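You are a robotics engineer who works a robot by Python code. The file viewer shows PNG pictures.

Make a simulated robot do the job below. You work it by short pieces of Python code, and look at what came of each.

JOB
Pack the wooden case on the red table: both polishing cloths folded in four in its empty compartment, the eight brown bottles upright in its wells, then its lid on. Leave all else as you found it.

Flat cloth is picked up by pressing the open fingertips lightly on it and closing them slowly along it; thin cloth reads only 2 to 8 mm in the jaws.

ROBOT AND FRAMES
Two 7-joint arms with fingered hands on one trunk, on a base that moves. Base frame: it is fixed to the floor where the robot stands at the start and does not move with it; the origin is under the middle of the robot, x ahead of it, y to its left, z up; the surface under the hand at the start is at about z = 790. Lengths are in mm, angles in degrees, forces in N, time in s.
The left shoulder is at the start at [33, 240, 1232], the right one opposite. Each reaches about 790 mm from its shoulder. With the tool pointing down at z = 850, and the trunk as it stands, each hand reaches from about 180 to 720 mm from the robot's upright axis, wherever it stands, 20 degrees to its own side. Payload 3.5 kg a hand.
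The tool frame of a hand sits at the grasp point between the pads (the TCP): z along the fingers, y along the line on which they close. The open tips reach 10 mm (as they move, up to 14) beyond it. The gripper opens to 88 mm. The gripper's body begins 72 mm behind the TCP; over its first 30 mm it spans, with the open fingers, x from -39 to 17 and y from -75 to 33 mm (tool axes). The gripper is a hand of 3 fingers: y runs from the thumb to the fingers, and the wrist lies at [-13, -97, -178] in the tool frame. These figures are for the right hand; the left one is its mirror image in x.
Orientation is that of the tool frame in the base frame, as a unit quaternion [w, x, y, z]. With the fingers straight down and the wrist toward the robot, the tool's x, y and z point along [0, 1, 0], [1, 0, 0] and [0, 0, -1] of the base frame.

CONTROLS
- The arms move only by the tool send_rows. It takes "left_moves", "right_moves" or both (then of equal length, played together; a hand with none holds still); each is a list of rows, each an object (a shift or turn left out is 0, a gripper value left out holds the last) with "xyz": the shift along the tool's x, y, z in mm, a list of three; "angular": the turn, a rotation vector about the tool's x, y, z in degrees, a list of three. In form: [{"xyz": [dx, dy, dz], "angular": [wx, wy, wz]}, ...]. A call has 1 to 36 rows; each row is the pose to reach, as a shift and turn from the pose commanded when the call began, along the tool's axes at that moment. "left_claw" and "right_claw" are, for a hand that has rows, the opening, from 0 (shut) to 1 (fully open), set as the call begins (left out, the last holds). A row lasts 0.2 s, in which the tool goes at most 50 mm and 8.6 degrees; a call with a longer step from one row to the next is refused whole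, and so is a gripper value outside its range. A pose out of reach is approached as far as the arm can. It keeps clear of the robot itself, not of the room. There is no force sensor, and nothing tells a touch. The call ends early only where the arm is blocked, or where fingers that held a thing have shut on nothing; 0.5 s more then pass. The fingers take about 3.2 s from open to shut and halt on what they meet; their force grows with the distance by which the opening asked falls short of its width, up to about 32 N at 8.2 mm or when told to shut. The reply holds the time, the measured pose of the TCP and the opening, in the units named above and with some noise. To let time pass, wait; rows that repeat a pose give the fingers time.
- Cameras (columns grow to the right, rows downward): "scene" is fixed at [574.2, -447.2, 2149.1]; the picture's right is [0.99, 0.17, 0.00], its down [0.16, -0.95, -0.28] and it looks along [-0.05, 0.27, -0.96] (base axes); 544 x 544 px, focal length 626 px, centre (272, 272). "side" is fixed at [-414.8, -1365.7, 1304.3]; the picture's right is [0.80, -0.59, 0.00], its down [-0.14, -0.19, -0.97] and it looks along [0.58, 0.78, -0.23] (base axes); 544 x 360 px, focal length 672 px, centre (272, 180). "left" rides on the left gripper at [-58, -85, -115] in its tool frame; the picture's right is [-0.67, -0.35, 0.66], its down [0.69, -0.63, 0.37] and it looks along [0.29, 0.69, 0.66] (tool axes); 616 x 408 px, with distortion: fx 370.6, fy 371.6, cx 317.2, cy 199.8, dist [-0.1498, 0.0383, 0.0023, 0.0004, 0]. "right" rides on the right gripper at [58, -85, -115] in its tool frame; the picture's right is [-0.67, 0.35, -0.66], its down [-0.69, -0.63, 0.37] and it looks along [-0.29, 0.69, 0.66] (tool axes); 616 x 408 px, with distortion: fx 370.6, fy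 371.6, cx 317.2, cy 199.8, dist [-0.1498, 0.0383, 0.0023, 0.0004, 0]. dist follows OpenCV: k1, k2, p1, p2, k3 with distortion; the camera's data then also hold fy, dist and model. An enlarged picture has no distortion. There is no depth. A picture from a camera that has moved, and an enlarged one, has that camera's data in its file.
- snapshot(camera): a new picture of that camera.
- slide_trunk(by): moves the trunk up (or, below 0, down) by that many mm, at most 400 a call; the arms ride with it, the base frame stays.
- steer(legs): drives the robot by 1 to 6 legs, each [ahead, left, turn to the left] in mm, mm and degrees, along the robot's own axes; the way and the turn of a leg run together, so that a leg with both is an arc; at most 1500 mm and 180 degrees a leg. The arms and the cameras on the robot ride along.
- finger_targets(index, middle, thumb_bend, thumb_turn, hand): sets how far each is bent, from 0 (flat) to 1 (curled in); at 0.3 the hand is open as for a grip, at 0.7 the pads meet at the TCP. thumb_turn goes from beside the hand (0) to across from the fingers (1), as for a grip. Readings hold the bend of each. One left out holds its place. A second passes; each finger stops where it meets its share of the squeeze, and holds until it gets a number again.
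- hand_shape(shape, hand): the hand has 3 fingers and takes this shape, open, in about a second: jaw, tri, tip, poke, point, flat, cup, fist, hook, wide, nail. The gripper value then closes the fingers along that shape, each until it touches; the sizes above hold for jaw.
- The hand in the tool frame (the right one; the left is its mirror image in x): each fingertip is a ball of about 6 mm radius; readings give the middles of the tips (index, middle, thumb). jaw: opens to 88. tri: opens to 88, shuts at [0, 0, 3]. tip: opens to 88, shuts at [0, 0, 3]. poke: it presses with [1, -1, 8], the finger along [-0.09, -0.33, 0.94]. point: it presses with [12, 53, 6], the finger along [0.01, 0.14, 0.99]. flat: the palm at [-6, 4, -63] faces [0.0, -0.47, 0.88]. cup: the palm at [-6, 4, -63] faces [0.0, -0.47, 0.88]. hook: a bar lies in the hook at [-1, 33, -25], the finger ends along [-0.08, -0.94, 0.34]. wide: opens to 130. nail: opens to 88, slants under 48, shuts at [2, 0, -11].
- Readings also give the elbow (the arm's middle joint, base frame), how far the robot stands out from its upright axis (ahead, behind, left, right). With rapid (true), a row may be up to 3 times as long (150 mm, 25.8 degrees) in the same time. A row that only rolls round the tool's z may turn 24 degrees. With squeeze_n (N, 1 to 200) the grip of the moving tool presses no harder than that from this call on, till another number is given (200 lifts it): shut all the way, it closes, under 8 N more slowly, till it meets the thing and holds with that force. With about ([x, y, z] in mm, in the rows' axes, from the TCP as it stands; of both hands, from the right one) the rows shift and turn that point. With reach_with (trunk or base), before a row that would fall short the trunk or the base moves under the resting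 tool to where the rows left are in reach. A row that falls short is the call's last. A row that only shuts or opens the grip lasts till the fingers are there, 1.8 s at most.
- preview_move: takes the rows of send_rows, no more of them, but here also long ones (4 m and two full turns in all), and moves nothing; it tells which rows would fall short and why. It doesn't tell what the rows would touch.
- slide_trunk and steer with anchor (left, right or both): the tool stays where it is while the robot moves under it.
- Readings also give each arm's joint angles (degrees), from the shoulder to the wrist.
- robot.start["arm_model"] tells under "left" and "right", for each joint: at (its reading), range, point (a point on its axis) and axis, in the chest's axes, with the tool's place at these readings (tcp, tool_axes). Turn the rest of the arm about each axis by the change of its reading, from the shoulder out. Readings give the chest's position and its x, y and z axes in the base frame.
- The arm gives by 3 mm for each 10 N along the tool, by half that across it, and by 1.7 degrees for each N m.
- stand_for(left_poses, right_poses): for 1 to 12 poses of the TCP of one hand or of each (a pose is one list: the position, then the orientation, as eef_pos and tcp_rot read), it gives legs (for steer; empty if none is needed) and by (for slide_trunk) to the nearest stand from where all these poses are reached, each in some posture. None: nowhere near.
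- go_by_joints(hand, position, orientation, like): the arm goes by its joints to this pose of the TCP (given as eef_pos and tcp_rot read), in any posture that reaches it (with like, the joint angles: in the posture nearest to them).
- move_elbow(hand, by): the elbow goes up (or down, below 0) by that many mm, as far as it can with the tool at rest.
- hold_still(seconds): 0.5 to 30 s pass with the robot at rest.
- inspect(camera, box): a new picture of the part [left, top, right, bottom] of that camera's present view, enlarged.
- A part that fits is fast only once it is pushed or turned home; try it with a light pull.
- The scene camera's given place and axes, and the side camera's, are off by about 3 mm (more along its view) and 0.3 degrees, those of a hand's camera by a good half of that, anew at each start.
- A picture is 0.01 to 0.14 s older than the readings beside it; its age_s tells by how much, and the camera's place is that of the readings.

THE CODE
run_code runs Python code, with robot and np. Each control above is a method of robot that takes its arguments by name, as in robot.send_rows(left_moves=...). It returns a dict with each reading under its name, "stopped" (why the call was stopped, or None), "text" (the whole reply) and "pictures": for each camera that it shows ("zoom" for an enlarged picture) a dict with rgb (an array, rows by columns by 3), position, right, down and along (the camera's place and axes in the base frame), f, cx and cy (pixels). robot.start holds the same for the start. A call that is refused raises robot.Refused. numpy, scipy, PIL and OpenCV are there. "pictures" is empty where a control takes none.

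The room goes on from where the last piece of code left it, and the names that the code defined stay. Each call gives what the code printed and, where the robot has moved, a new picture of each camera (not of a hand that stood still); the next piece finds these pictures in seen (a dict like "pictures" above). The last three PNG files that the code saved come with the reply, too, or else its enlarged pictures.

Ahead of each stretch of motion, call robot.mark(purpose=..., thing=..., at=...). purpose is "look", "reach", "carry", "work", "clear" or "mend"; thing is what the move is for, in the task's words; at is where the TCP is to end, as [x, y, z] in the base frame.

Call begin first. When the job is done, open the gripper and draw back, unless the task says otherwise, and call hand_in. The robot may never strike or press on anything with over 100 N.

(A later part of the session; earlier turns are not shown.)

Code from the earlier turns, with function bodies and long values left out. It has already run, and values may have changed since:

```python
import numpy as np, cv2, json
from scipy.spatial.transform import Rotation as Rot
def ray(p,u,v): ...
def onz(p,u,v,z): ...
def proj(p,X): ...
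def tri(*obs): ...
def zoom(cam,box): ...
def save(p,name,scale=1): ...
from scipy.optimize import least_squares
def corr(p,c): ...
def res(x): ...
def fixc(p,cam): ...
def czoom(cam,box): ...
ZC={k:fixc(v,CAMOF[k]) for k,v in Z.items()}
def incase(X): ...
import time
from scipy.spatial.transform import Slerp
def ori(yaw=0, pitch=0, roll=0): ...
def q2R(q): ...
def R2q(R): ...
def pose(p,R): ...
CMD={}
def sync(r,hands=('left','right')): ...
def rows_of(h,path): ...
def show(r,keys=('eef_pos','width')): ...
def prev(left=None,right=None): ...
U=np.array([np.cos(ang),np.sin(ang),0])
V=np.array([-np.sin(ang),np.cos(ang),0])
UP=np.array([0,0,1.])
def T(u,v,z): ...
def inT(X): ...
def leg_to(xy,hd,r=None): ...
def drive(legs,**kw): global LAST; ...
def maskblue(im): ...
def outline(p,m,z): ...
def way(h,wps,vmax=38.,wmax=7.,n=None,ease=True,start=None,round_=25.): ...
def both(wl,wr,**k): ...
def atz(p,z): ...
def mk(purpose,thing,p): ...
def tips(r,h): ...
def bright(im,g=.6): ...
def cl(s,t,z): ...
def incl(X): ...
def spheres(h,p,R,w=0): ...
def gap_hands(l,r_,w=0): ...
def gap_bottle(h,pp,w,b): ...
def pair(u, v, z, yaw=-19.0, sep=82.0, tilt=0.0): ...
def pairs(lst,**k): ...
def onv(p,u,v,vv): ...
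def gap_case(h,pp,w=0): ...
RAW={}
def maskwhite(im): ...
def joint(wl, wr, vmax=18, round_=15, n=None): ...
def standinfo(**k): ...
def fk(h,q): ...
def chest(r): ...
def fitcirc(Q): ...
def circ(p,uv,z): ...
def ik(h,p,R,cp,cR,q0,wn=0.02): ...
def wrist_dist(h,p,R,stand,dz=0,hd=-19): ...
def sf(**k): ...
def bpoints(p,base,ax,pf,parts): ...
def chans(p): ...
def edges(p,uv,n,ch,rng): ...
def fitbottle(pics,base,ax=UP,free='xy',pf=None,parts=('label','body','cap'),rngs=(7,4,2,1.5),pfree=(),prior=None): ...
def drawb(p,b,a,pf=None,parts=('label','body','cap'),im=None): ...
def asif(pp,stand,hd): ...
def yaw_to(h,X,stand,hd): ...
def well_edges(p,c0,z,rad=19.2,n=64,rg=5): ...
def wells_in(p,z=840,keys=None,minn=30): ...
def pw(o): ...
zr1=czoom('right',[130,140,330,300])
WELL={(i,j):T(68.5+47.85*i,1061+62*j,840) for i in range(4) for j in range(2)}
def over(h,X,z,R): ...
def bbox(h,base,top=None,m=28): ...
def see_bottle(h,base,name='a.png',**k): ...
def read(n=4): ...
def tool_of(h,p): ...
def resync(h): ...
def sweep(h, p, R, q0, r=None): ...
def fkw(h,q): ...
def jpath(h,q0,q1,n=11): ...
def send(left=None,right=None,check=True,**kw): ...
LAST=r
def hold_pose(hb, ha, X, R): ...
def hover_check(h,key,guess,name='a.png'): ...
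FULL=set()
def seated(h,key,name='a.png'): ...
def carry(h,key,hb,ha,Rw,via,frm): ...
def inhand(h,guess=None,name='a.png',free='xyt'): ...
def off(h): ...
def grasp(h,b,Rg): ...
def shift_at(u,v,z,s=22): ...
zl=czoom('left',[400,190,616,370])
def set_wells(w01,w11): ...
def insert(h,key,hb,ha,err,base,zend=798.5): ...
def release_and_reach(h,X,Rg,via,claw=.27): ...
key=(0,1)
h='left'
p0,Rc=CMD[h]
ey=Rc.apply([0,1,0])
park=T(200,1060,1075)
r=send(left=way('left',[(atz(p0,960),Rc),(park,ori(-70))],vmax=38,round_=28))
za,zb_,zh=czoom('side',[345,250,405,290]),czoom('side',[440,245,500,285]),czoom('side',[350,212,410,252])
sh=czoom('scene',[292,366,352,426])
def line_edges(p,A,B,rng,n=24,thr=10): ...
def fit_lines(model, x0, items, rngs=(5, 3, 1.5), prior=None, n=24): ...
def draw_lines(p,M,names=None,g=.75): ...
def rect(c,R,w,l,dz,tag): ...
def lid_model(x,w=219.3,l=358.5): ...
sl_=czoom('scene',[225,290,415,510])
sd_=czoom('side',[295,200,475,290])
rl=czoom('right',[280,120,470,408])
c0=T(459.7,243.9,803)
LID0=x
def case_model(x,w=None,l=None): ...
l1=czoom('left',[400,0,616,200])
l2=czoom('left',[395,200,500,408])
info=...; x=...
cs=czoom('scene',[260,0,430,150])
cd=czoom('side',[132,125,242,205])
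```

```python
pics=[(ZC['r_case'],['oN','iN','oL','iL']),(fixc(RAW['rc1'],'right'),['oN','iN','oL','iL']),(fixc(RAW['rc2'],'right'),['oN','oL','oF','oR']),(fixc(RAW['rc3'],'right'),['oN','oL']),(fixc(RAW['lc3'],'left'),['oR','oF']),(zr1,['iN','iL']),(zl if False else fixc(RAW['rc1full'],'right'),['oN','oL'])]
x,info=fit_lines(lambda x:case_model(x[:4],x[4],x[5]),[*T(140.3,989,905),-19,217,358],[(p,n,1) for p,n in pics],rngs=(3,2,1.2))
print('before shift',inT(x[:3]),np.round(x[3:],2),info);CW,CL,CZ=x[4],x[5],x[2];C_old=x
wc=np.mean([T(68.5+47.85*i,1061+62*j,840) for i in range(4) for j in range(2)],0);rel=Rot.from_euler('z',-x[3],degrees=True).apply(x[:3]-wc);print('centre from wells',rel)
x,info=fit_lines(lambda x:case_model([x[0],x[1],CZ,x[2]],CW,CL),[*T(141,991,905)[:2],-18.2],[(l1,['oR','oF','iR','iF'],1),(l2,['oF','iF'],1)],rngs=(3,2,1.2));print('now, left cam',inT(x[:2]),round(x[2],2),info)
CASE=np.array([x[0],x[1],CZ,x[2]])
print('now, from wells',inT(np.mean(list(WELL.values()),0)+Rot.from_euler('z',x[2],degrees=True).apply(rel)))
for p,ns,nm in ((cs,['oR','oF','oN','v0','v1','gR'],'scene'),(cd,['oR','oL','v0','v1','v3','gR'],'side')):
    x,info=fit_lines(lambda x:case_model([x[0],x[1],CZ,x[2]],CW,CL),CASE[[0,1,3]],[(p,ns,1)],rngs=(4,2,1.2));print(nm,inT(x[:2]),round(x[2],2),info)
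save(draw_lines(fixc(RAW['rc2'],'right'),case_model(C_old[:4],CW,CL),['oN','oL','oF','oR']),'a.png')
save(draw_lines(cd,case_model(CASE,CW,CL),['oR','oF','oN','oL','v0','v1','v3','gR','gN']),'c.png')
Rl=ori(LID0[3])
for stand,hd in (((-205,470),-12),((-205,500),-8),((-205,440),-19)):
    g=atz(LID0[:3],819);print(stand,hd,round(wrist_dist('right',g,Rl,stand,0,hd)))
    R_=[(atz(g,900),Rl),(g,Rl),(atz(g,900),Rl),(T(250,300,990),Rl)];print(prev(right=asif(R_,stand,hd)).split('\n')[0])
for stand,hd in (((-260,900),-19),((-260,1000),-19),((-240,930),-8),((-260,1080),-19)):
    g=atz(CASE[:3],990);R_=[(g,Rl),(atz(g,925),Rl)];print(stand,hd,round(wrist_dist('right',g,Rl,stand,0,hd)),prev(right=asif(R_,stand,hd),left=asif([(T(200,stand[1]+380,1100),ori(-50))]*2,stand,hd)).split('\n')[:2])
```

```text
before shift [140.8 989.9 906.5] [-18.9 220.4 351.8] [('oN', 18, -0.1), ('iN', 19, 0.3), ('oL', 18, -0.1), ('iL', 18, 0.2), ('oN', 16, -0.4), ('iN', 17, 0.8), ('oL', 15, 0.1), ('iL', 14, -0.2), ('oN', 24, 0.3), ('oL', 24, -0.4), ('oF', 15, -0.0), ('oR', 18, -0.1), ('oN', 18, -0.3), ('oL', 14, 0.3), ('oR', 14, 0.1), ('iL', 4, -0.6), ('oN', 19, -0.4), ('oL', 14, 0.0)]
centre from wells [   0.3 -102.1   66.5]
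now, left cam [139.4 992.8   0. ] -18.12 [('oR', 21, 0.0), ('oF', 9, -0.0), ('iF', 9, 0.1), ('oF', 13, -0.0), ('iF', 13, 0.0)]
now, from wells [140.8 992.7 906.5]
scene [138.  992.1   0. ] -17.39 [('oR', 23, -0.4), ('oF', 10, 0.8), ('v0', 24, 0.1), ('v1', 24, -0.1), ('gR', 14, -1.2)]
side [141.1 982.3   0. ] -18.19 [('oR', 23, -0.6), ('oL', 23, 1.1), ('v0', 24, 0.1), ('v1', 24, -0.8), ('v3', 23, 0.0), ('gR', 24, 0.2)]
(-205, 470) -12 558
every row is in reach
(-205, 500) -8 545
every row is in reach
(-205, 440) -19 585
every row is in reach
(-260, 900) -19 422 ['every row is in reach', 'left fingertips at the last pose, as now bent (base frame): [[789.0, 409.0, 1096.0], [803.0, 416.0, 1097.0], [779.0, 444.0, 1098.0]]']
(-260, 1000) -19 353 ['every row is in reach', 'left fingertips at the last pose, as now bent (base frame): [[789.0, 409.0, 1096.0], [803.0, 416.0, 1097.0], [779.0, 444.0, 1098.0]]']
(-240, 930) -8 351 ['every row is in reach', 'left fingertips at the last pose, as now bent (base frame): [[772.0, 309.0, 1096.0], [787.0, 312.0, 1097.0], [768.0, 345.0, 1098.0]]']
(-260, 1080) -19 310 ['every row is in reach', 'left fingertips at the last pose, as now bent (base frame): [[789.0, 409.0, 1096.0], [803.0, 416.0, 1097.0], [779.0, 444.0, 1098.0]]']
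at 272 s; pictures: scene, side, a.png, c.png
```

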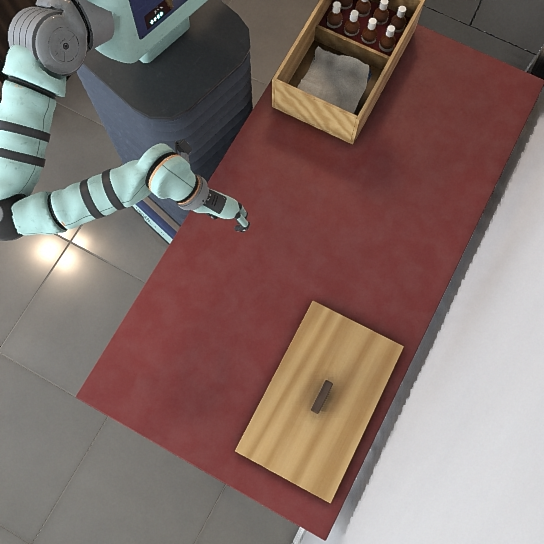

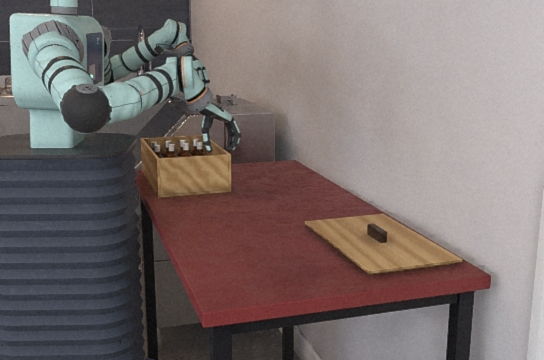

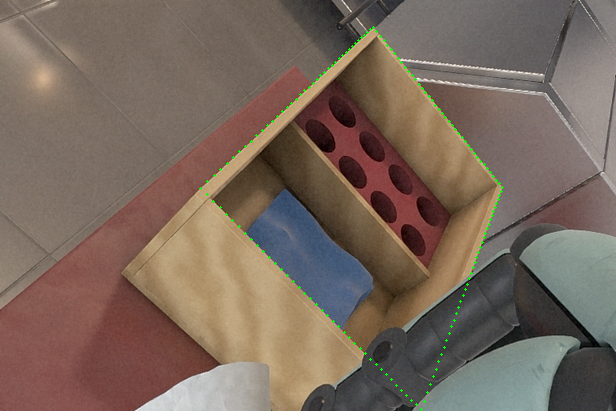

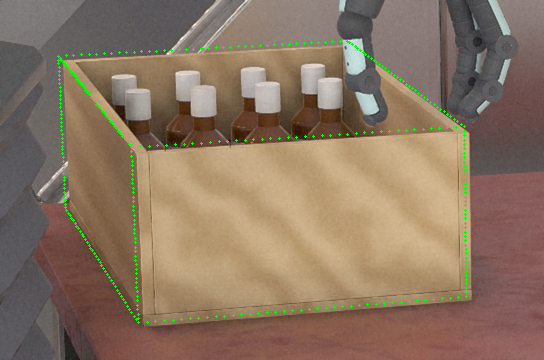

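```python
CW,CL=220.3,360.3
pics=[(ZC['r_case'],['oN','iN','oL','iL']),(fixc(RAW['rc1'],'right'),['oN','iN','oL','iL']),(fixc(RAW['rc2'],'right'),['oN','oL','oF','iR']),(fixc(RAW['rc3'],'right'),['oN','oL']),(fixc(RAW['lc3'],'left'),['oR'])]
x,info=fit_lines(lambda x:case_model(x[:4],CW,CL),[*T(140.6,986,906),-19],[(p,n,1) for p,n in pics],rngs=(2,1.2));print(inT(x[:3]),x[3],info)
rel=Rot.from_euler('z',-x[3],degrees=True).apply(x[:3]-wc);CZ=x[2]
x,info=fit_lines(lambda x:case_model([x[0],x[1],CZ,x[2]],CW,CL),[*T(140,988.7,905)[:2],-18.2],[(l1,['oR','oF','iR','iF'],1),(l2,['oF','iF'],1)],rngs=(2,1.2));print('now, left cam',inT(x[:2]),round(x[2],2),info)
cw=np.mean(list(WELL.values()),0)+Rot.from_euler('z',x[2],degrees=True).apply(rel);print('now, from wells',inT(cw))
CASE=np.array([*(cw[:2]+x[:2])/2,CZ,x[2]])
stand,hd=(-207,490),-8
Rl=ori(LID0[3]);g=atz(LID0[:3],819)+Rl.apply([1,-1.5,0])
mk('reach','lid',g)
r=drive([leg_to(T(*stand,0),hd)]);print(inT(r['left_eef_pos']),inT(r['right_eef_pos']))
pth=way('right',[(atz(g,900),Rl),(atz(g,846),Rl)],vmax=38,round_=28)
r=send(right=pth,right_claw=.45);print(r['right_joint angles'],inT(r['right_elbow']),np.array(r['right_eef_pos'])-CMD['right'][0],np.degrees((CMD['right'][1].inv()*q2R(r['right_tcp_rot'])).as_rotvec()))
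def handle_model(x):
    c=np.array([x[0],x[1],x[2]]);R=Rot.from_euler('z',LID0[3],degrees=True);return {**rect(c,R,16,68,26,'h')[0],**rect(c,R,16,68,0,'f')[0],**lid_model([*c,LID0[3],0,0],CW,CL)}
pr=fixc(robot.snapshot(camera='right')['pictures']['right'],'right');save(draw_lines(pr,handle_model(LID0)),'a.png')
zr=czoom('right',[170,170,390,380]);save(draw_lines(zr,handle_model(LID0)),'b.png')
```

```text
[140.9 986.  906.4] -18.883208738304855 [('oN', 17, -0.2), ('iN', 18, 0.2), ('oL', 18, 0.1), ('iL', 18, 0.3), ('oN', 16, -0.5), ('iN', 17, 0.7), ('oL', 15, 0.1), ('iL', 14, -0.5), ('oN', 24, 0.2), ('oL', 24, -0.4), ('oF', 13, -0.1), ('iR', 18, 0.2), ('oN', 18, -0.4), ('oL', 15, 0.3), ('oR', 13, 0.1)]
now, left cam [139.6 989.    0. ] -18.11 [('oR', 21, 0.0), ('oF', 9, -0.1), ('iR', 22, -0.1), ('iF', 9, 0.1), ('oF', 13, -0.0), ('iF', 13, -0.0)]
now, from wells [141.  988.8 906.4]
t 274.4 stop None L [ 481.8  492.4 1074.3] w23.8 R [ 487.6 -133.2  999.8] w36.0
[112.2, 131.1, -8.4] [-207.8  493.3    0. ]
[  24.1  955.3 1074.3] [233.2 365.7 999.8]
t 277.0 stop None L [ 481.5  493.5 1074.2] w23.8 R [ 659.7 -320.4  846.7] w38.9
[40.8, 44.3, -35.1, 64.2, 53.5, -58.7, 48.1] [  94.5  130.9 1078. ] [-1.   0.4  0.7] [ 0.1 -0.2 -0. ]
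at 277 s; pictures: scene, right, left, side, a.png, b.png
```

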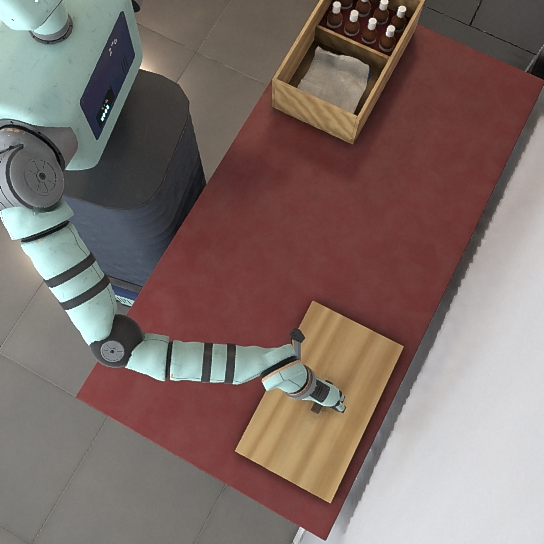

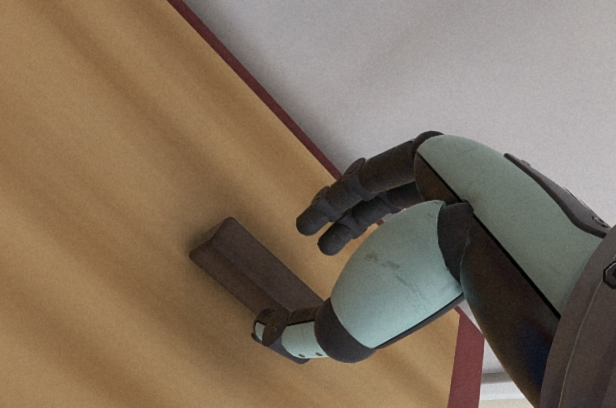

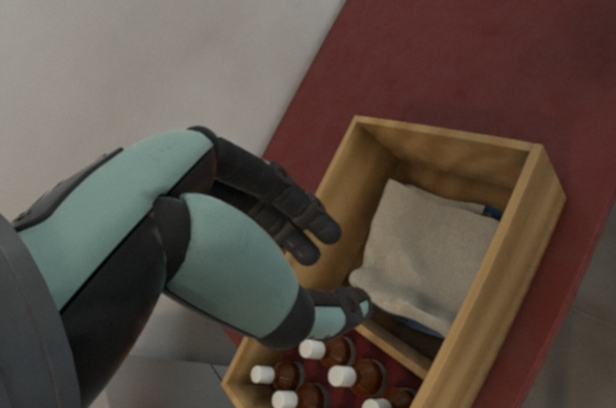

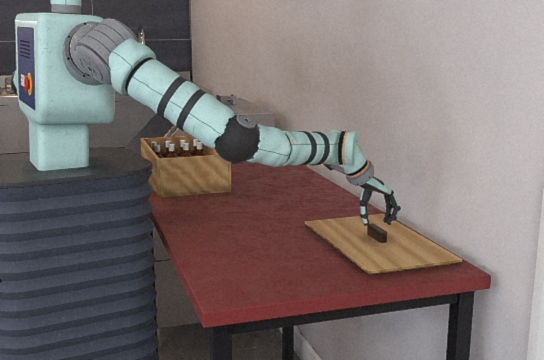

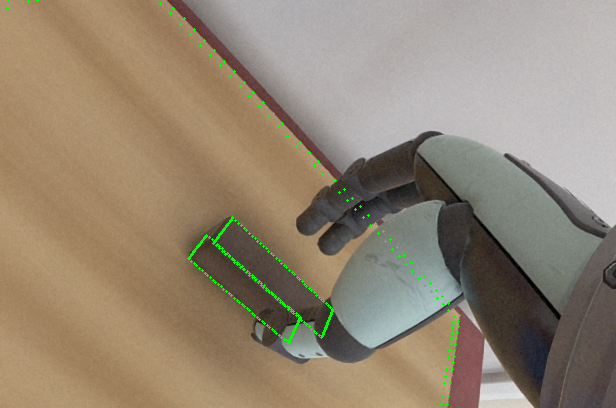

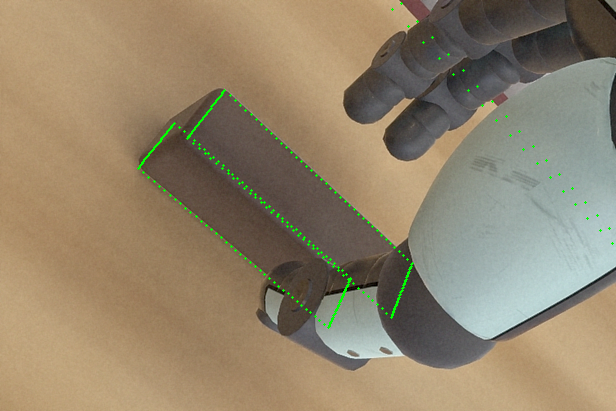

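```python
l3=czoom('left',[330,95,590,290]);l4=czoom('left',[400,230,560,408]);l5=czoom('left',[205,320,300,408])
x,info=fit_lines(lambda x:case_model(x[:4],CW,CL),CASE,[(l3,['oR','oF','iR','iN','gN'],1),(l4,['iN','gN'],1),(l5,['oF','oL'],1),(l1,['oR','oF','iR','iF'],1),(l2,['oF','iF'],1)],rngs=(2,1.2));print(inT(x[:3]),x[3],info,inT(CASE[:3]))
save(draw_lines(l3,case_model(x,CW,CL),['oR','oF','iR','iN','oN','gN','v0']),'a.png');CASE2=x
CMD['right']=(CMD['right'][0]+np.array([-.8,.3,.5]),CMD['right'][1])
r=send(right=[(atz(g,z),Rl) for z in (838,828,821,819)])
r=send(right=[(g,Rl)]*2,right_claw=.09,squeeze_n=30,check=False);print(r['right_fingertips'])
save(bright(zoom('side',[345,200,415,250])['rgb'],.8),'b.png')
mk('carry','lid',atz(CASE[:3],935))
r=send(right=[(atz(g,z),Rl) for z in (822,829,839,849)]);print(r['right_fingertips'],np.degrees((CMD['right'][1].inv()*q2R(r['right_tcp_rot'])).as_rotvec()))
def lid_fit(x0,items,rngs=(6,3,1.5),prior=None):
    x,info=fit_lines(lambda x:lid_model(x,CW,CL),x0,items,rngs=rngs,prior=prior);return x,info
sl_=czoom('scene',[225,285,415,510]);sd_=czoom('side',[295,185,475,290])
x0=np.r_[LID0[:2],LID0[2]+29,LID0[3],0,0]
x,info=lid_fit(x0,[(sl_,['tR','tF','tL','tN'],1),(sd_,['tF','tL','bR','bN'],1)]);print(inT(x[:3]),x[3:],info)
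save(draw_lines(sd_,lid_model(x,CW,CL)),'c.png')
```

```text
[139.5 989.5 906.7] -18.094190398604386 [('oR', 24, 0.2), ('oF', 7, 0.2), ('iR', 24, 0.0), ('iN', 9, 0.4), ('gN', 3, 1.7), ('iN', 11, 0.4), ('oF', 4, 0.5), ('oL', 4, 1.6), ('oR', 21, -0.1), ('oF', 9, 0.0), ('iR', 22, -0.2), ('iF', 9, 0.2), ('oF', 13, 0.1), ('iF', 13, 0.0)] [140.3 988.9 906.4]
t 278.2 stop None L [ 481.5  493.5 1074.2] w23.8 R [ 661.4 -320.5  819.1] w38.9
t 279.9 stop None L [ 481.6  493.3 1074.3] w23.8 R [ 661.2 -321.1  818.9] w10.6
[[6.5, 11.9, 4.5], [-9.8, 10.9, 2.7], [0.2, -14.2, 1.8]]
t 281.2 stop None L [ 481.9  492.9 1074.3] w23.8 R [ 661.6 -321.   849. ] w11.9
[[3.9, 10.7, 3.5], [-9.8, 12.0, 3.3], [-0.6, -14.3, 1.0]] [ 0.1 -0.2 -0. ]
[458.3 243.9 831.4] [-15.7   0.4   2.5] [('tR', 24, -0.0), ('tF', 24, -0.0), ('tL', 24, 0.0), ('tN', 20, 0.1), ('tF', 21, 0.1), ('tL', 21, -0.0), ('bR', 24, 0.6), ('bN', 24, -0.1)]
at 281 s; pictures: scene, right, side, a.png, b.png, c.png
```

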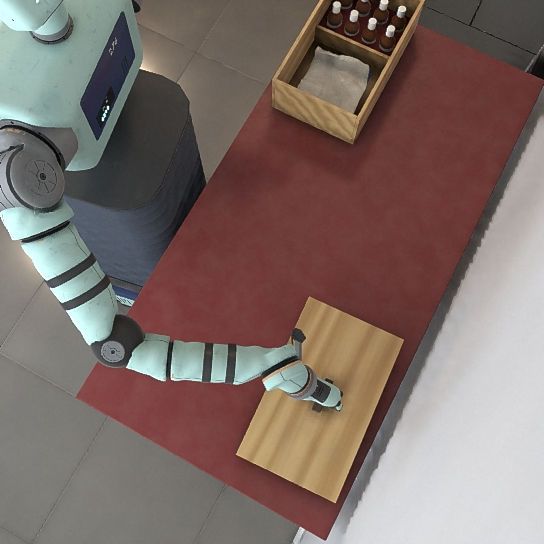

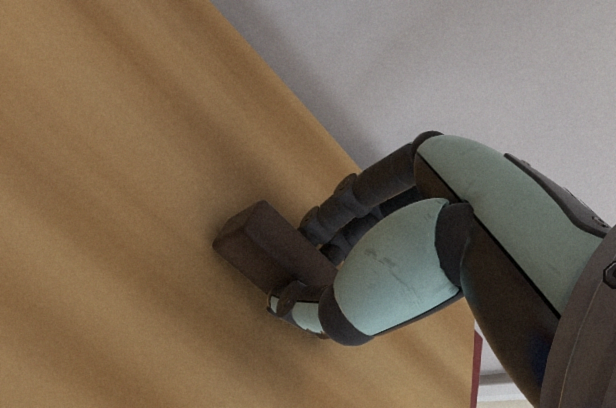

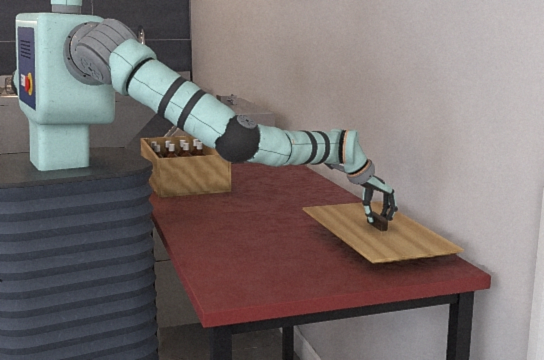

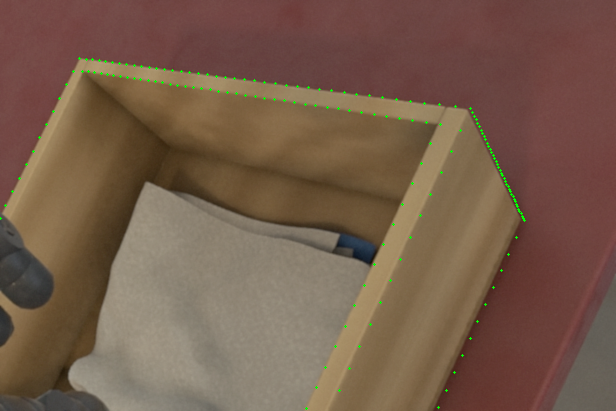

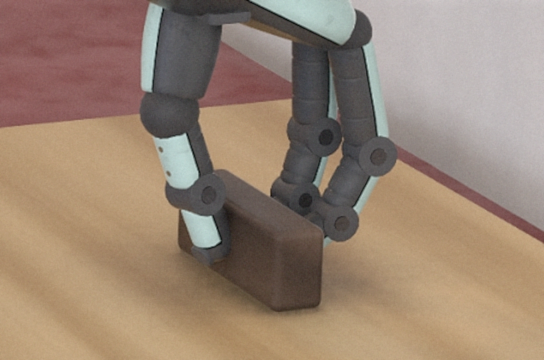

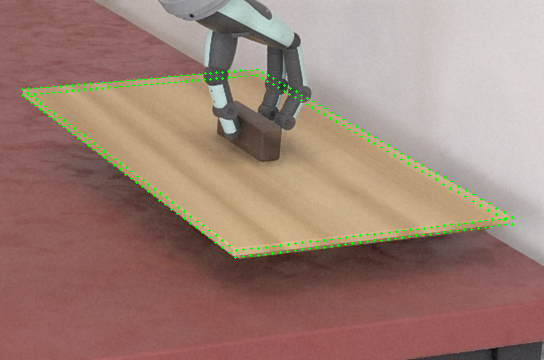

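```python
CASE=np.r_[(CASE[:2]+CASE2[:2])/2,906.5,-18.1]
fstand,fhd=(-258,920),-19
tgt=asif([(atz(CASE[:3],985),ori(CASE[3]-2.5))],fstand,fhd)[0];print(inT(tgt[0]))
p0=CMD['right'][0]
pth=way('right',[(atz(p0,900)-U*25,Rl),(T(330,400,975),ori(-15)),tgt],vmax=28,round_=35)
print(len(pth),min(gap_hands(CMD['left'],a,16) for a in pth))
r=send(right=pth);print(r['right_fingertips'],r['right_joint angles'])
def lid_pred(rel): 
    p,R=np.array(LAST['right_eef_pos']),q2R(LAST['right_tcp_rot']);return np.r_[p+R.apply(rel[0]),(R*rel[1]).as_euler('zyx',degrees=True)]
def lid_rel(x,p=None,R=None):
    p=np.array(LAST['right_eef_pos']) if p is None else p;R=R or q2R(LAST['right_tcp_rot']);return R.inv().apply(x[:3]-p),R.inv()*Rot.from_euler('zyx',x[3:],degrees=True)
REL=lid_rel(np.r_[T(458.3,243.9,831.4),-15.7,.4,2.5],np.array([661.6,-321.,849.]),Rl)
x0=lid_pred(REL)
def lbox(cam,x,m=12):
    p=fixc(robot.snapshot(camera=cam)['pictures'][cam],cam);uv=proj(p,np.array([a for a,b in lid_model(x,CW,CL).values()]));H,W=p['rgb'].shape[:2]
    lo=np.maximum(uv.min(0)-m,0);hi=np.minimum(uv.max(0)+m,[W,H]);return [lo[0],lo[1],hi[0],hi[1]]
sl_=czoom('scene',lbox('scene',x0));sd_=czoom('side',lbox('side',x0))
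x,info=lid_fit(x0,[(sl_,['tR','tF','tL','tN'],1),(sd_,['tF','bR','bN'],1)],rngs=(8,4,1.5));print(x-x0,info)
save(draw_lines(sl_,lid_model(x,CW,CL),['tR','tF','tL','tN']),'a.png');save(draw_lines(sd_,lid_model(x,CW,CL)),'b.png')
```

```text
[170.6 634.6 985. ]
21 212.7067562410186
t 286.7 stop None L [ 481.8  494.  1073.9] w23.8 R [516.3 141.8 984.7] w11.6
[[5.0, 10.9, 3.9], [-9.6, 12.0, 3.3], [0.3, -13.7, 1.8]] [59.6, 9.7, -60.6, 106.9, 75.0, -142.9, 138.5]
[-0.1  1.  -1.5 -2.   1.2 -0.3] [('tR', 19, -1.2), ('tF', 24, -0.1), ('tL', 24, -0.1), ('tN', 6, -0.2), ('tF', 19, 0.0), ('bR', 24, 0.1), ('bN', 23, -0.2)]
at 287 s; pictures: scene, right, side, a.png, b.png
```

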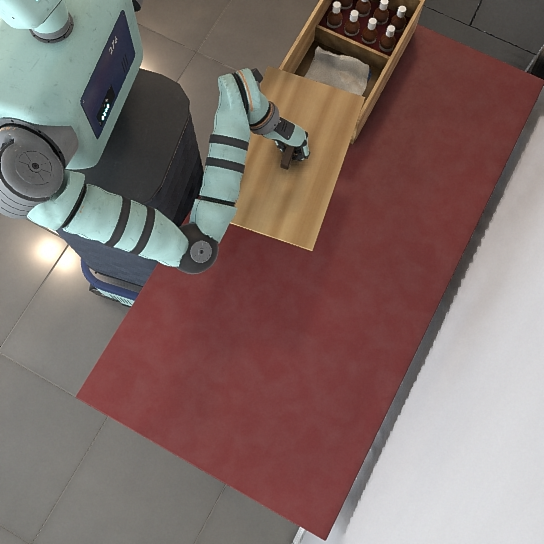

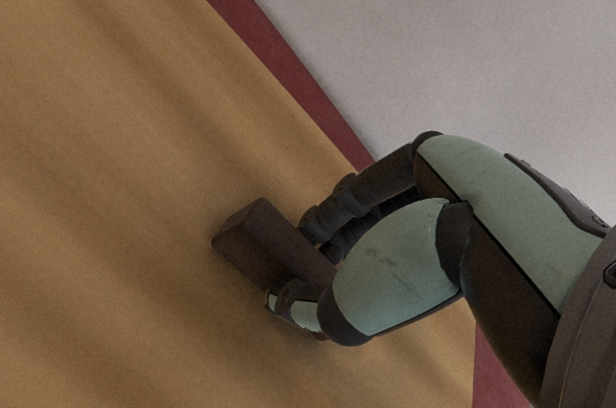

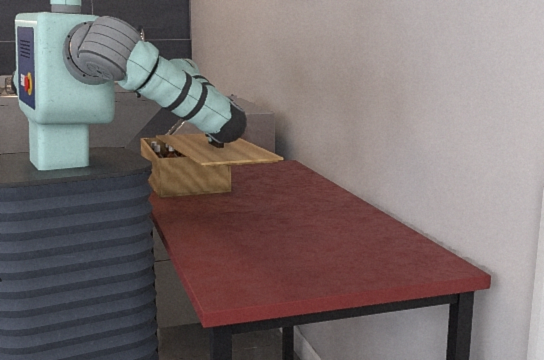

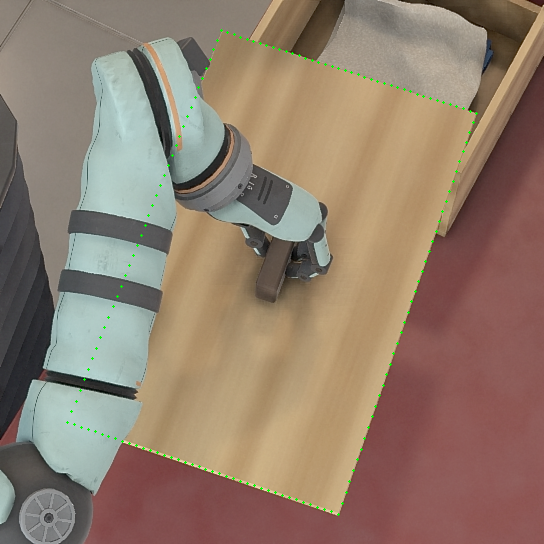

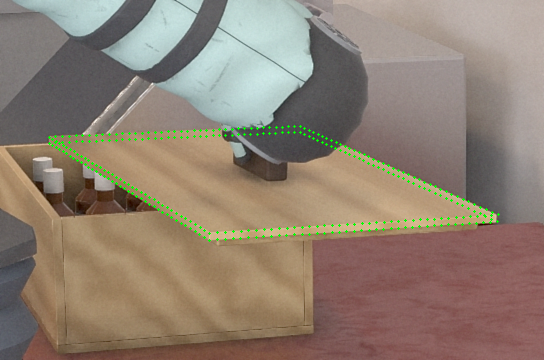

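```python
REL=lid_rel(x)
r=drive([leg_to(T(*fstand,0),fhd)]);print(inT(r['left_eef_pos']),inT(r['right_eef_pos']),r['right_fingertips'],inT(r['right_elbow']))
x0=lid_pred(REL);print(inT(x0[:3]),x0[3:])
def lid_look(x0,rngs=(8,4,1.5)):
    global PICS
    sl_=czoom('scene',lbox('scene',x0,25));sd_=czoom('side',[128,110,245,188]);lf=fixc(robot.snapshot(camera='left')['pictures']['left'],'left');rt=fixc(robot.snapshot(camera='right')['pictures']['right'],'right')
    PICS=dict(scene=sl_,side=sd_,left=lf,right=rt)
    M=lid_model(x0,CW,CL);Cm=case_model(CASE,CW,CL)
    return PICS
PICS=lid_look(x0)
for k,n in (('scene','a'),('side','b'),('left','c')): save(draw_lines(PICS[k],lid_model(x0,CW,CL),['tR','tF','tL','tN']),n+'.png')
```

```text
t 289.9 stop None L [ 629.9  840.4 1073.7] w23.8 R [601.1 487.3 984.7] w10.6
[198.9, 549.7, -18.6] [-262.1  917.4    0. ]
[  50.8 1332.5 1073.7] [138.5 989.3 984.7] [[6.7, 10.0, 4.5], [-10.4, 11.5, 4.0], [-0.6, -15.1, 1.9]] [  39.5  702.1 1078. ]
[137.7 989.4 965.6] [-19.9   1.3   2.1]
at 290 s; pictures: scene, right, left, side, a.png, b.png, c.png
```

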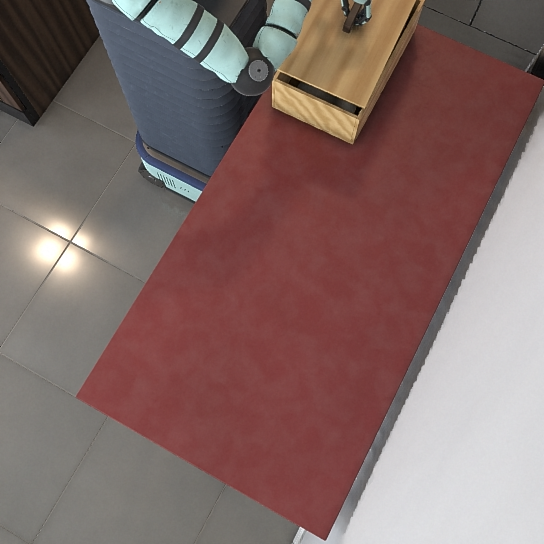

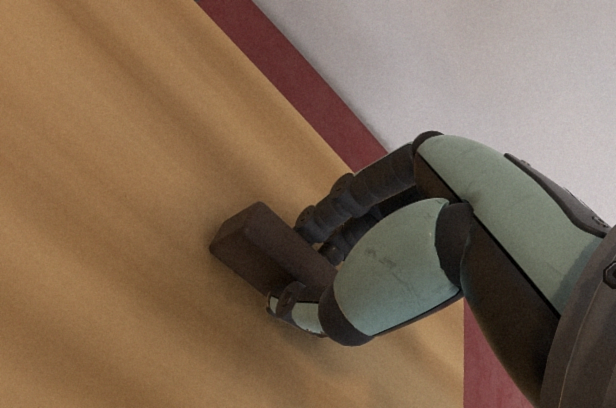

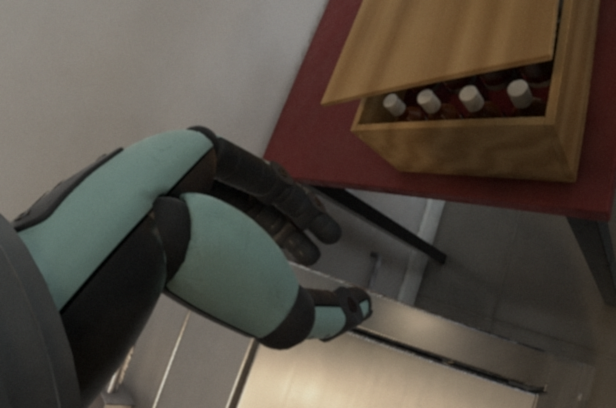

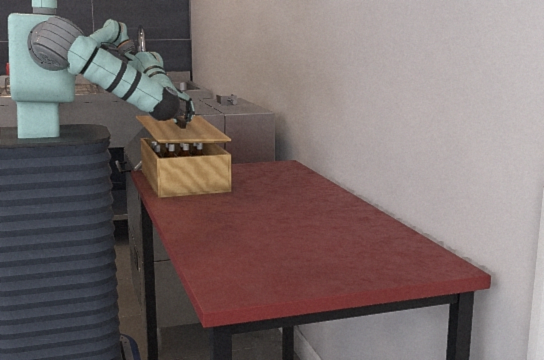

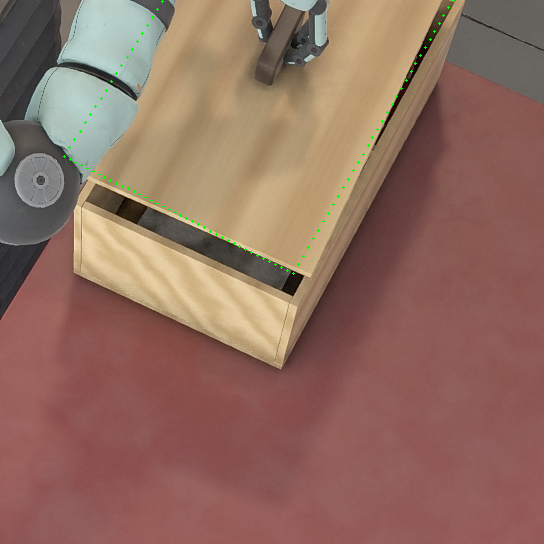

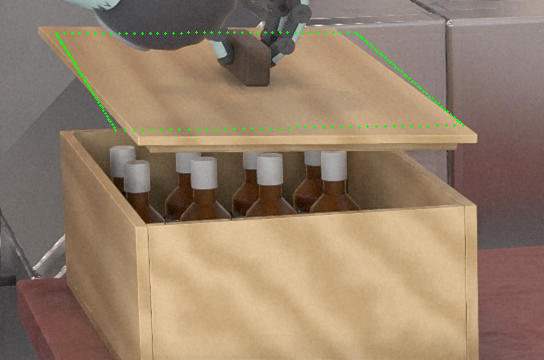

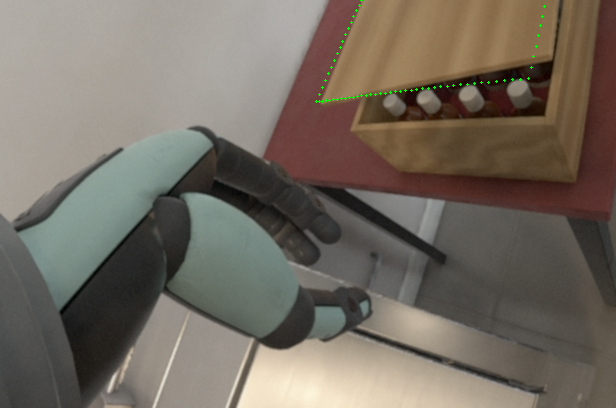

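```python
def corners(x): return rect(np.array(x[:3]),Rot.from_euler('zyx',x[3:],degrees=True),CW,CL,0,'t')[1]
ob=[('scene',0,(88,178)),('scene',1,(311,274)),('side',0,(138,139)),('side',1,(477,133)),('side',3,(38,27)),('left',2,(321,103)),('left',3,(553,56))]
s=least_squares(lambda x:np.concatenate([proj(PICS[c],corners(x)[i])-uv for c,i,uv in ob]),x0);x0=s.x;print(inT(x0[:3]),x0[3:],np.round(s.fun))
def cam_bias(p,names,x=None):
    # shift a fixed camera sideways so that it sees the case where the hand cameras put it
    def m(d): 
        sh=d[0]*p['right']+d[1]*p['down'];return {k:(A+sh,B+sh) for k,(A,B) in case_model(CASE,CW,CL).items()}
    d,info=fit_lines(m,[0,0],[(p,names,1)],rngs=(3,1.5));q=dict(p);q['position']=p['position']-d[0]*p['right']-d[1]*p['down'];return q,np.round(d,1),info
def lid_measure(x0,rngs=(4,2,1.2),tag=True):
    sc=czoom('scene',[262,0,432,150]);sd=czoom('side',[128,110,245,200]);lf=czoom('left',[310,0,616,200]);r1=czoom('right',[150,0,400,190]);r2=czoom('right',[430,270,520,408])
    sc,d1,i1=cam_bias(sc,['v0','v1','gR']);sd,d2,i2=cam_bias(sd,['v0','v1','v3','gR']);print('bias',d1,d2)
    x,info=fit_lines(lambda x:lid_model(x,CW,CL),x0,[(sc,['bR','tF'],.6),(sd,['bR','bN','tF'],.6),(lf,['bL','tF','bN'],1),(r1,['tF'],1),(r2,['tR'],1)],rngs=rngs)
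    print('lid',np.round(inT(x[:3]),1),np.round(x[3:],2),info)
    print('corner offsets (u,v,plug height over rim)',[np.round(inT(a)-inT(b)-[0,0,13],1) for a,b in zip(corners(x),corners(np.r_[CASE,0,0]))])
    M={**lid_model(x,CW,CL),**{k:v for k,v in case_model(CASE,CW,CL).items()}}
    save(draw_lines(sd,M,['bR','bN','tF','v0','v1','v3','gR']),'a.png');save(draw_lines(lf,M,['bL','tF','bN','oL','v2','v3','gL']),'b.png');save(draw_lines(sc,M,['bR','tF','v0','v1','gR']),'c.png')
    return x
x=lid_measure(x0)
lf=czoom('left',[310,0,616,200]);xc,info=fit_lines(lambda x:case_model([x[0],x[1],CASE[2],x[2]],CW,CL),CASE[[0,1,3]],[(lf,['iL','gL','v2','gN','iN'],1)],rngs=(3,1.5),prior=lambda x:np.array([(x[2]-CASE[3])*20]));print('case by left cam',inT(xc[:2]),xc[2],info,inT(CASE[:3]))
```

```text
[137.1 990.6 965.8] [-15.1   1.3   4.2] [-13.  -4.   2.   1.   4.   2.   4.  -0.  -2.  -1.  -2.   3.  -1.   2.]
bias [2.2 0.4] [1.1 0.4]
lid [135.6 988.9 967. ] [-15.5   1.7   4. ] [('bR', 24, 0.6), ('tF', 19, -0.6), ('bR', 23, -0.8), ('bN', 24, -0.2), ('tF', 23, 1.9), ('bL', 23, 0.1), ('tF', 12, -0.1), ('tF', 10, -0.1), ('tR', 10, -0.3)]
corner offsets (u,v,plug height over rim) [array([ 4.1, -4.9, 42. ]), array([ 3.4,  5.5, 31.7]), array([-12.7,   4.3,  53. ]), array([-12.1,  -6.2,  63.3])]
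case by left cam [142.  987.6   0. ] -18.094203764219863 [('iL', 24, -0.8), ('gL', 24, 0.3), ('v2', 24, 0.0), ('gN', 17, 0.1), ('iN', 8, -0.7)] [139.9 989.2 906.5]
at 290 s; pictures: a.png, b.png, c.png
```

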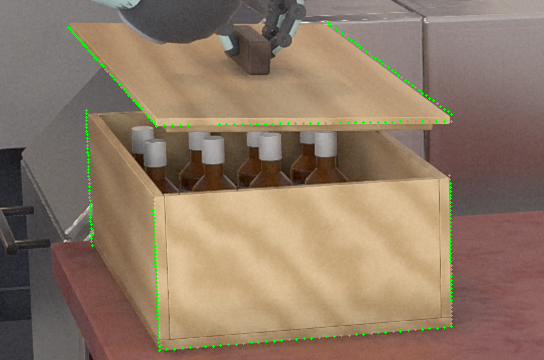

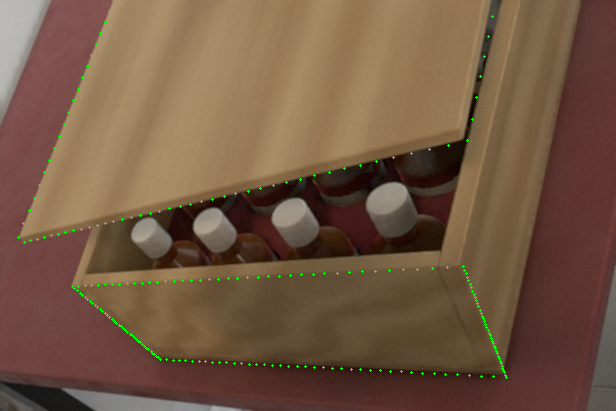

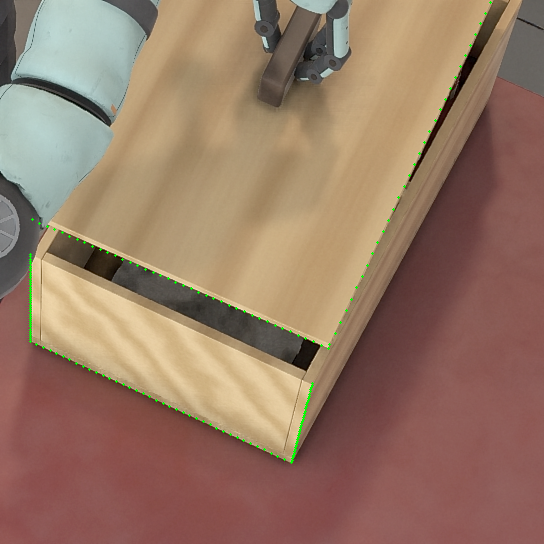

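```python
CASE=np.r_[T(140.3,988.9,906.5),-18.1]
def lid_to(x,ztop,d=(0,0),dyaw=0):
    # commanded pose that takes the measured lid x to the level pose over the case
    p0,Rc=CMD['right'];dR=Rot.from_euler('z',CASE[3]+dyaw,degrees=True)*Rot.from_euler('zyx',x[3:],degrees=True).inv()
    return atz(CASE[:3],ztop)+U*d[0]+V*d[1]+dR.apply(p0-x[:3]),dR*Rc
print(CMD['right'][0]-LAST['right_eef_pos'])
p1,R1=lid_to(x,926)
p0,Rc=CMD['right'];sl=Slerp([0,1],Rot.concatenate([Rc,R1]))
fs=[.1,.28,.5,.72,.9,1,1,1];zs=[.04,.13,.28,.46,.64,.8,.93,1]
pth=[(np.r_[(p0+(p1-p0)*f)[:2],p0[2]+(p1[2]-p0[2])*z],sl(f)) for f,z in zip(fs,zs)]
REL=lid_rel(x)
r=send(right=pth);print(r['right_fingertips'],r['right_joint angles'])
x=lid_measure(lid_pred(REL),rngs=(5,2.5,1.2))
```

```text
[0. 0. 0.]
t 292.0 stop None L [ 630.   839.9 1073.9] w23.8 R [604.8 486.6 943.6] w11.6
[[5.5, 11.6, 2.5], [-9.9, 10.9, 4.4], [-0.2, -15.0, 2.2]] [63.8, 10.6, -71.6, 101.8, 70.4, -134.5, 142.3]
bias [ 1.9 -0. ] [0.7 0.4]
lid [141.6 988.9 925.2] [-20.5  -0.5   1. ] [('bR', 23, 0.1), ('tF', 23, -0.1), ('bR', 24, -0.7), ('bN', 24, -0.2), ('tF', 24, 1.9), ('bL', 21, -0.2), ('tF', 14, 0.0), ('bN', 9, 0.3), ('tF', 10, -0.3), ('tR', 10, -0.4)]
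corner offsets (u,v,plug height over rim) [array([-6.1,  4.6,  1.9]), array([-6.1, -4.5,  2.4]), array([ 8.7, -4.6,  9.6]), array([8.7, 4.5, 9.1])]
at 292 s; pictures: scene, right, side, a.png, b.png, c.png
```

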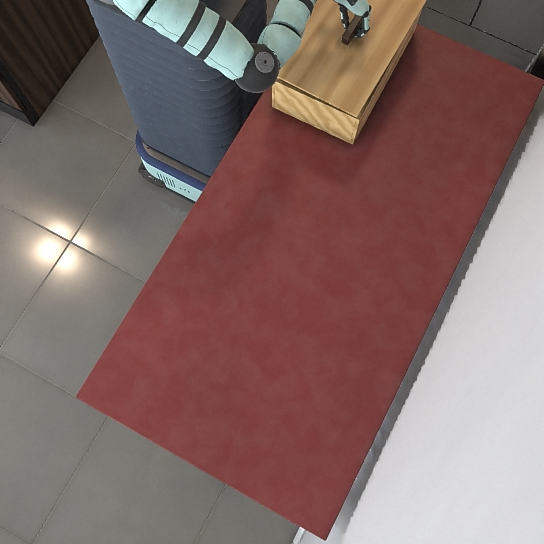

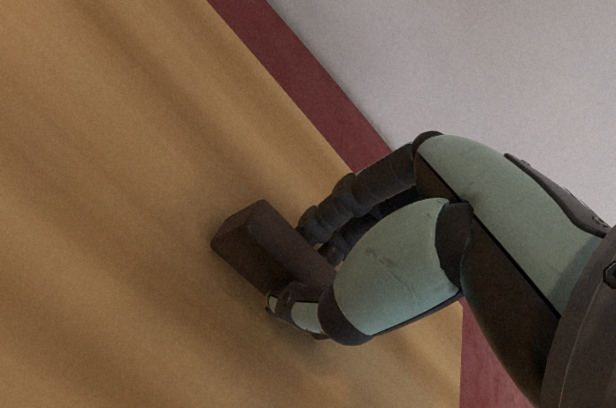

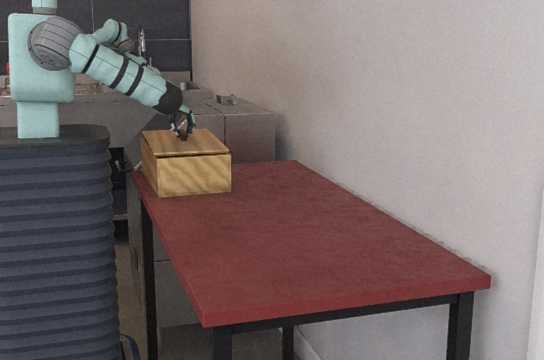

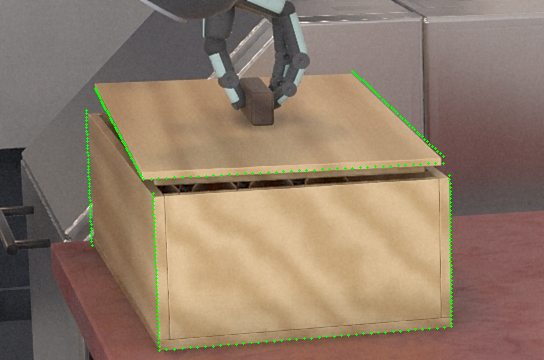

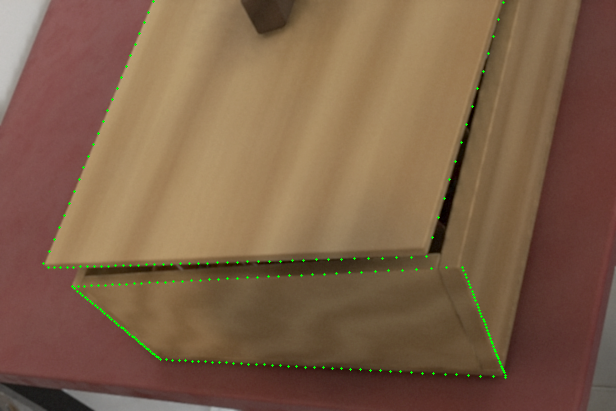

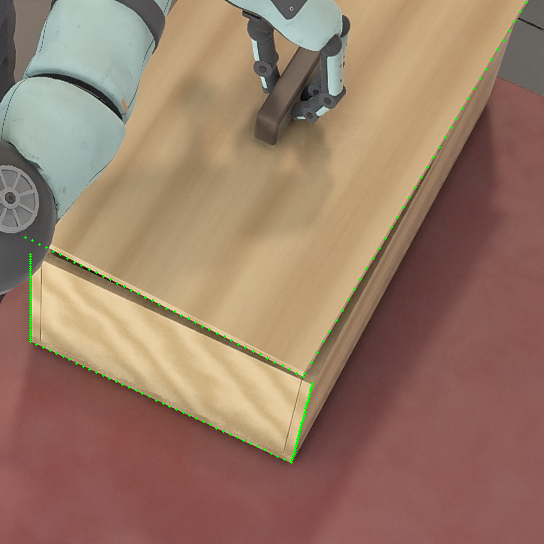

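```python
x1=lid_measure(x,rngs=(4,2,1.2))
time.sleep(.6)
x2=lid_measure(x1,rngs=(4,2,1.2))
print(np.degrees((ori(0).inv()*CMD['right'][1]).as_rotvec()))
```

```text
bias [ 1.9 -0. ] [0.7 0.4]
lid [141.6 988.9 925.2] [-20.5  -0.6   1. ] [('bR', 23, 0.1), ('tF', 23, -0.1), ('bR', 24, -0.7), ('bN', 24, -0.3), ('tF', 24, 1.9), ('bL', 21, -0.1), ('tF', 14, -0.0), ('bN', 9, 0.3), ('tF', 10, -0.3), ('tR', 10, -0.4)]
corner offsets (u,v,plug height over rim) [array([-6.1,  4.6,  1.8]), array([-6.2, -4.5,  2.4]), array([ 8.7, -4.6,  9.6]), array([8.7, 4.5, 9.1])]
bias [ 1.9 -0. ] [0.7 0.4]
lid [141.6 988.9 925.2] [-20.4  -0.5   1. ] [('bR', 23, 0.1), ('tF', 23, -0.1), ('bR', 24, -0.7), ('bN', 24, -0.3), ('tF', 24, 1.9), ('bL', 21, -0.1), ('tF', 14, 0.0), ('bN', 9, 0.3), ('tF', 10, -0.3), ('tR', 10, -0.3)]
corner offsets (u,v,plug height over rim) [array([-6.1,  4.6,  1.8]), array([-6.1, -4.5,  2.4]), array([ 8.7, -4.6,  9.6]), array([8.7, 4.5, 9.1])]
[-2.5 -4.  23. ]
at 292 s; pictures: a.png, b.png, c.png
```

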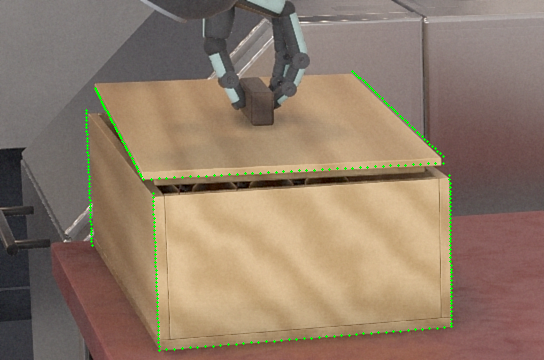

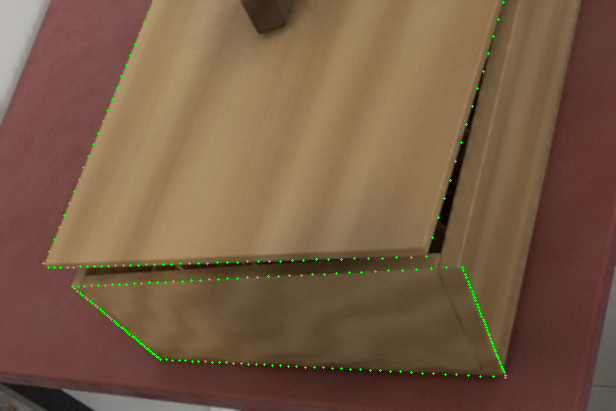

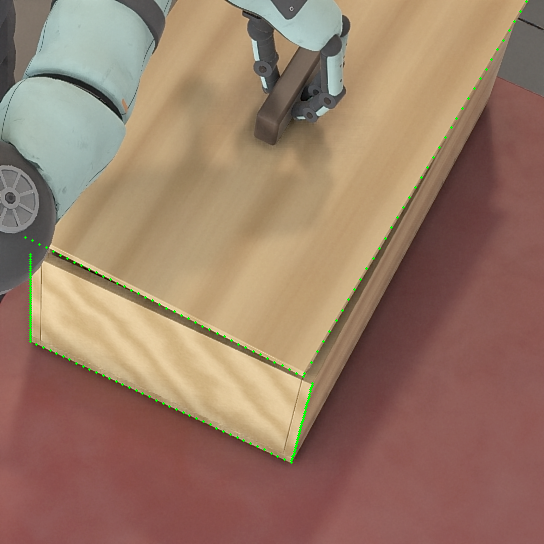

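```python
x=x2;REL=lid_rel(x)
def glide(p1,R1,fs):
    p0,Rc=CMD['right'];sl=Slerp([0,1],Rot.concatenate([Rc,R1]));return [(p0+(p1-p0)*f,sl(f)) for f in fs]
p1,R1=lid_to(x,924.5)
r=send(right=glide(p1,R1,[1/6,2/6,3/6,4/6,5/6,1]));print(r['right_fingertips'])
x=lid_measure(lid_pred(REL),rngs=(5,2.5,1.2))
```

```text
t 293.7 stop None L [ 629.9  839.9 1073.9] w23.8 R [603.5 487.2 943.2] w10.6
[[6.1, 9.6, 4.6], [-9.9, 10.9, 4.4], [-0.2, -15.0, 2.2]]
bias [ 1.9 -0. ] [0.7 0.4]
lid [139.5 987.5 924.4] [-19.5   1.4  -1.2] [('bR', 22, 0.3), ('tF', 24, -0.1), ('bR', 24, -0.4), ('bN', 23, -0.5), ('tF', 24, 1.7), ('bL', 21, 0.1), ('tF', 14, -0.1), ('bN', 8, 0.7), ('tF', 10, -0.1), ('tR', 9, -0.3)]
corner offsets (u,v,plug height over rim) [array([-5.3,  1.4, 11.9]), array([-5.3, -4.2,  8.3]), array([ 3.7, -4.3, -2.1]), array([3.7, 1.3, 1.5])]
at 294 s; pictures: scene, side, a.png, b.png, c.png
```

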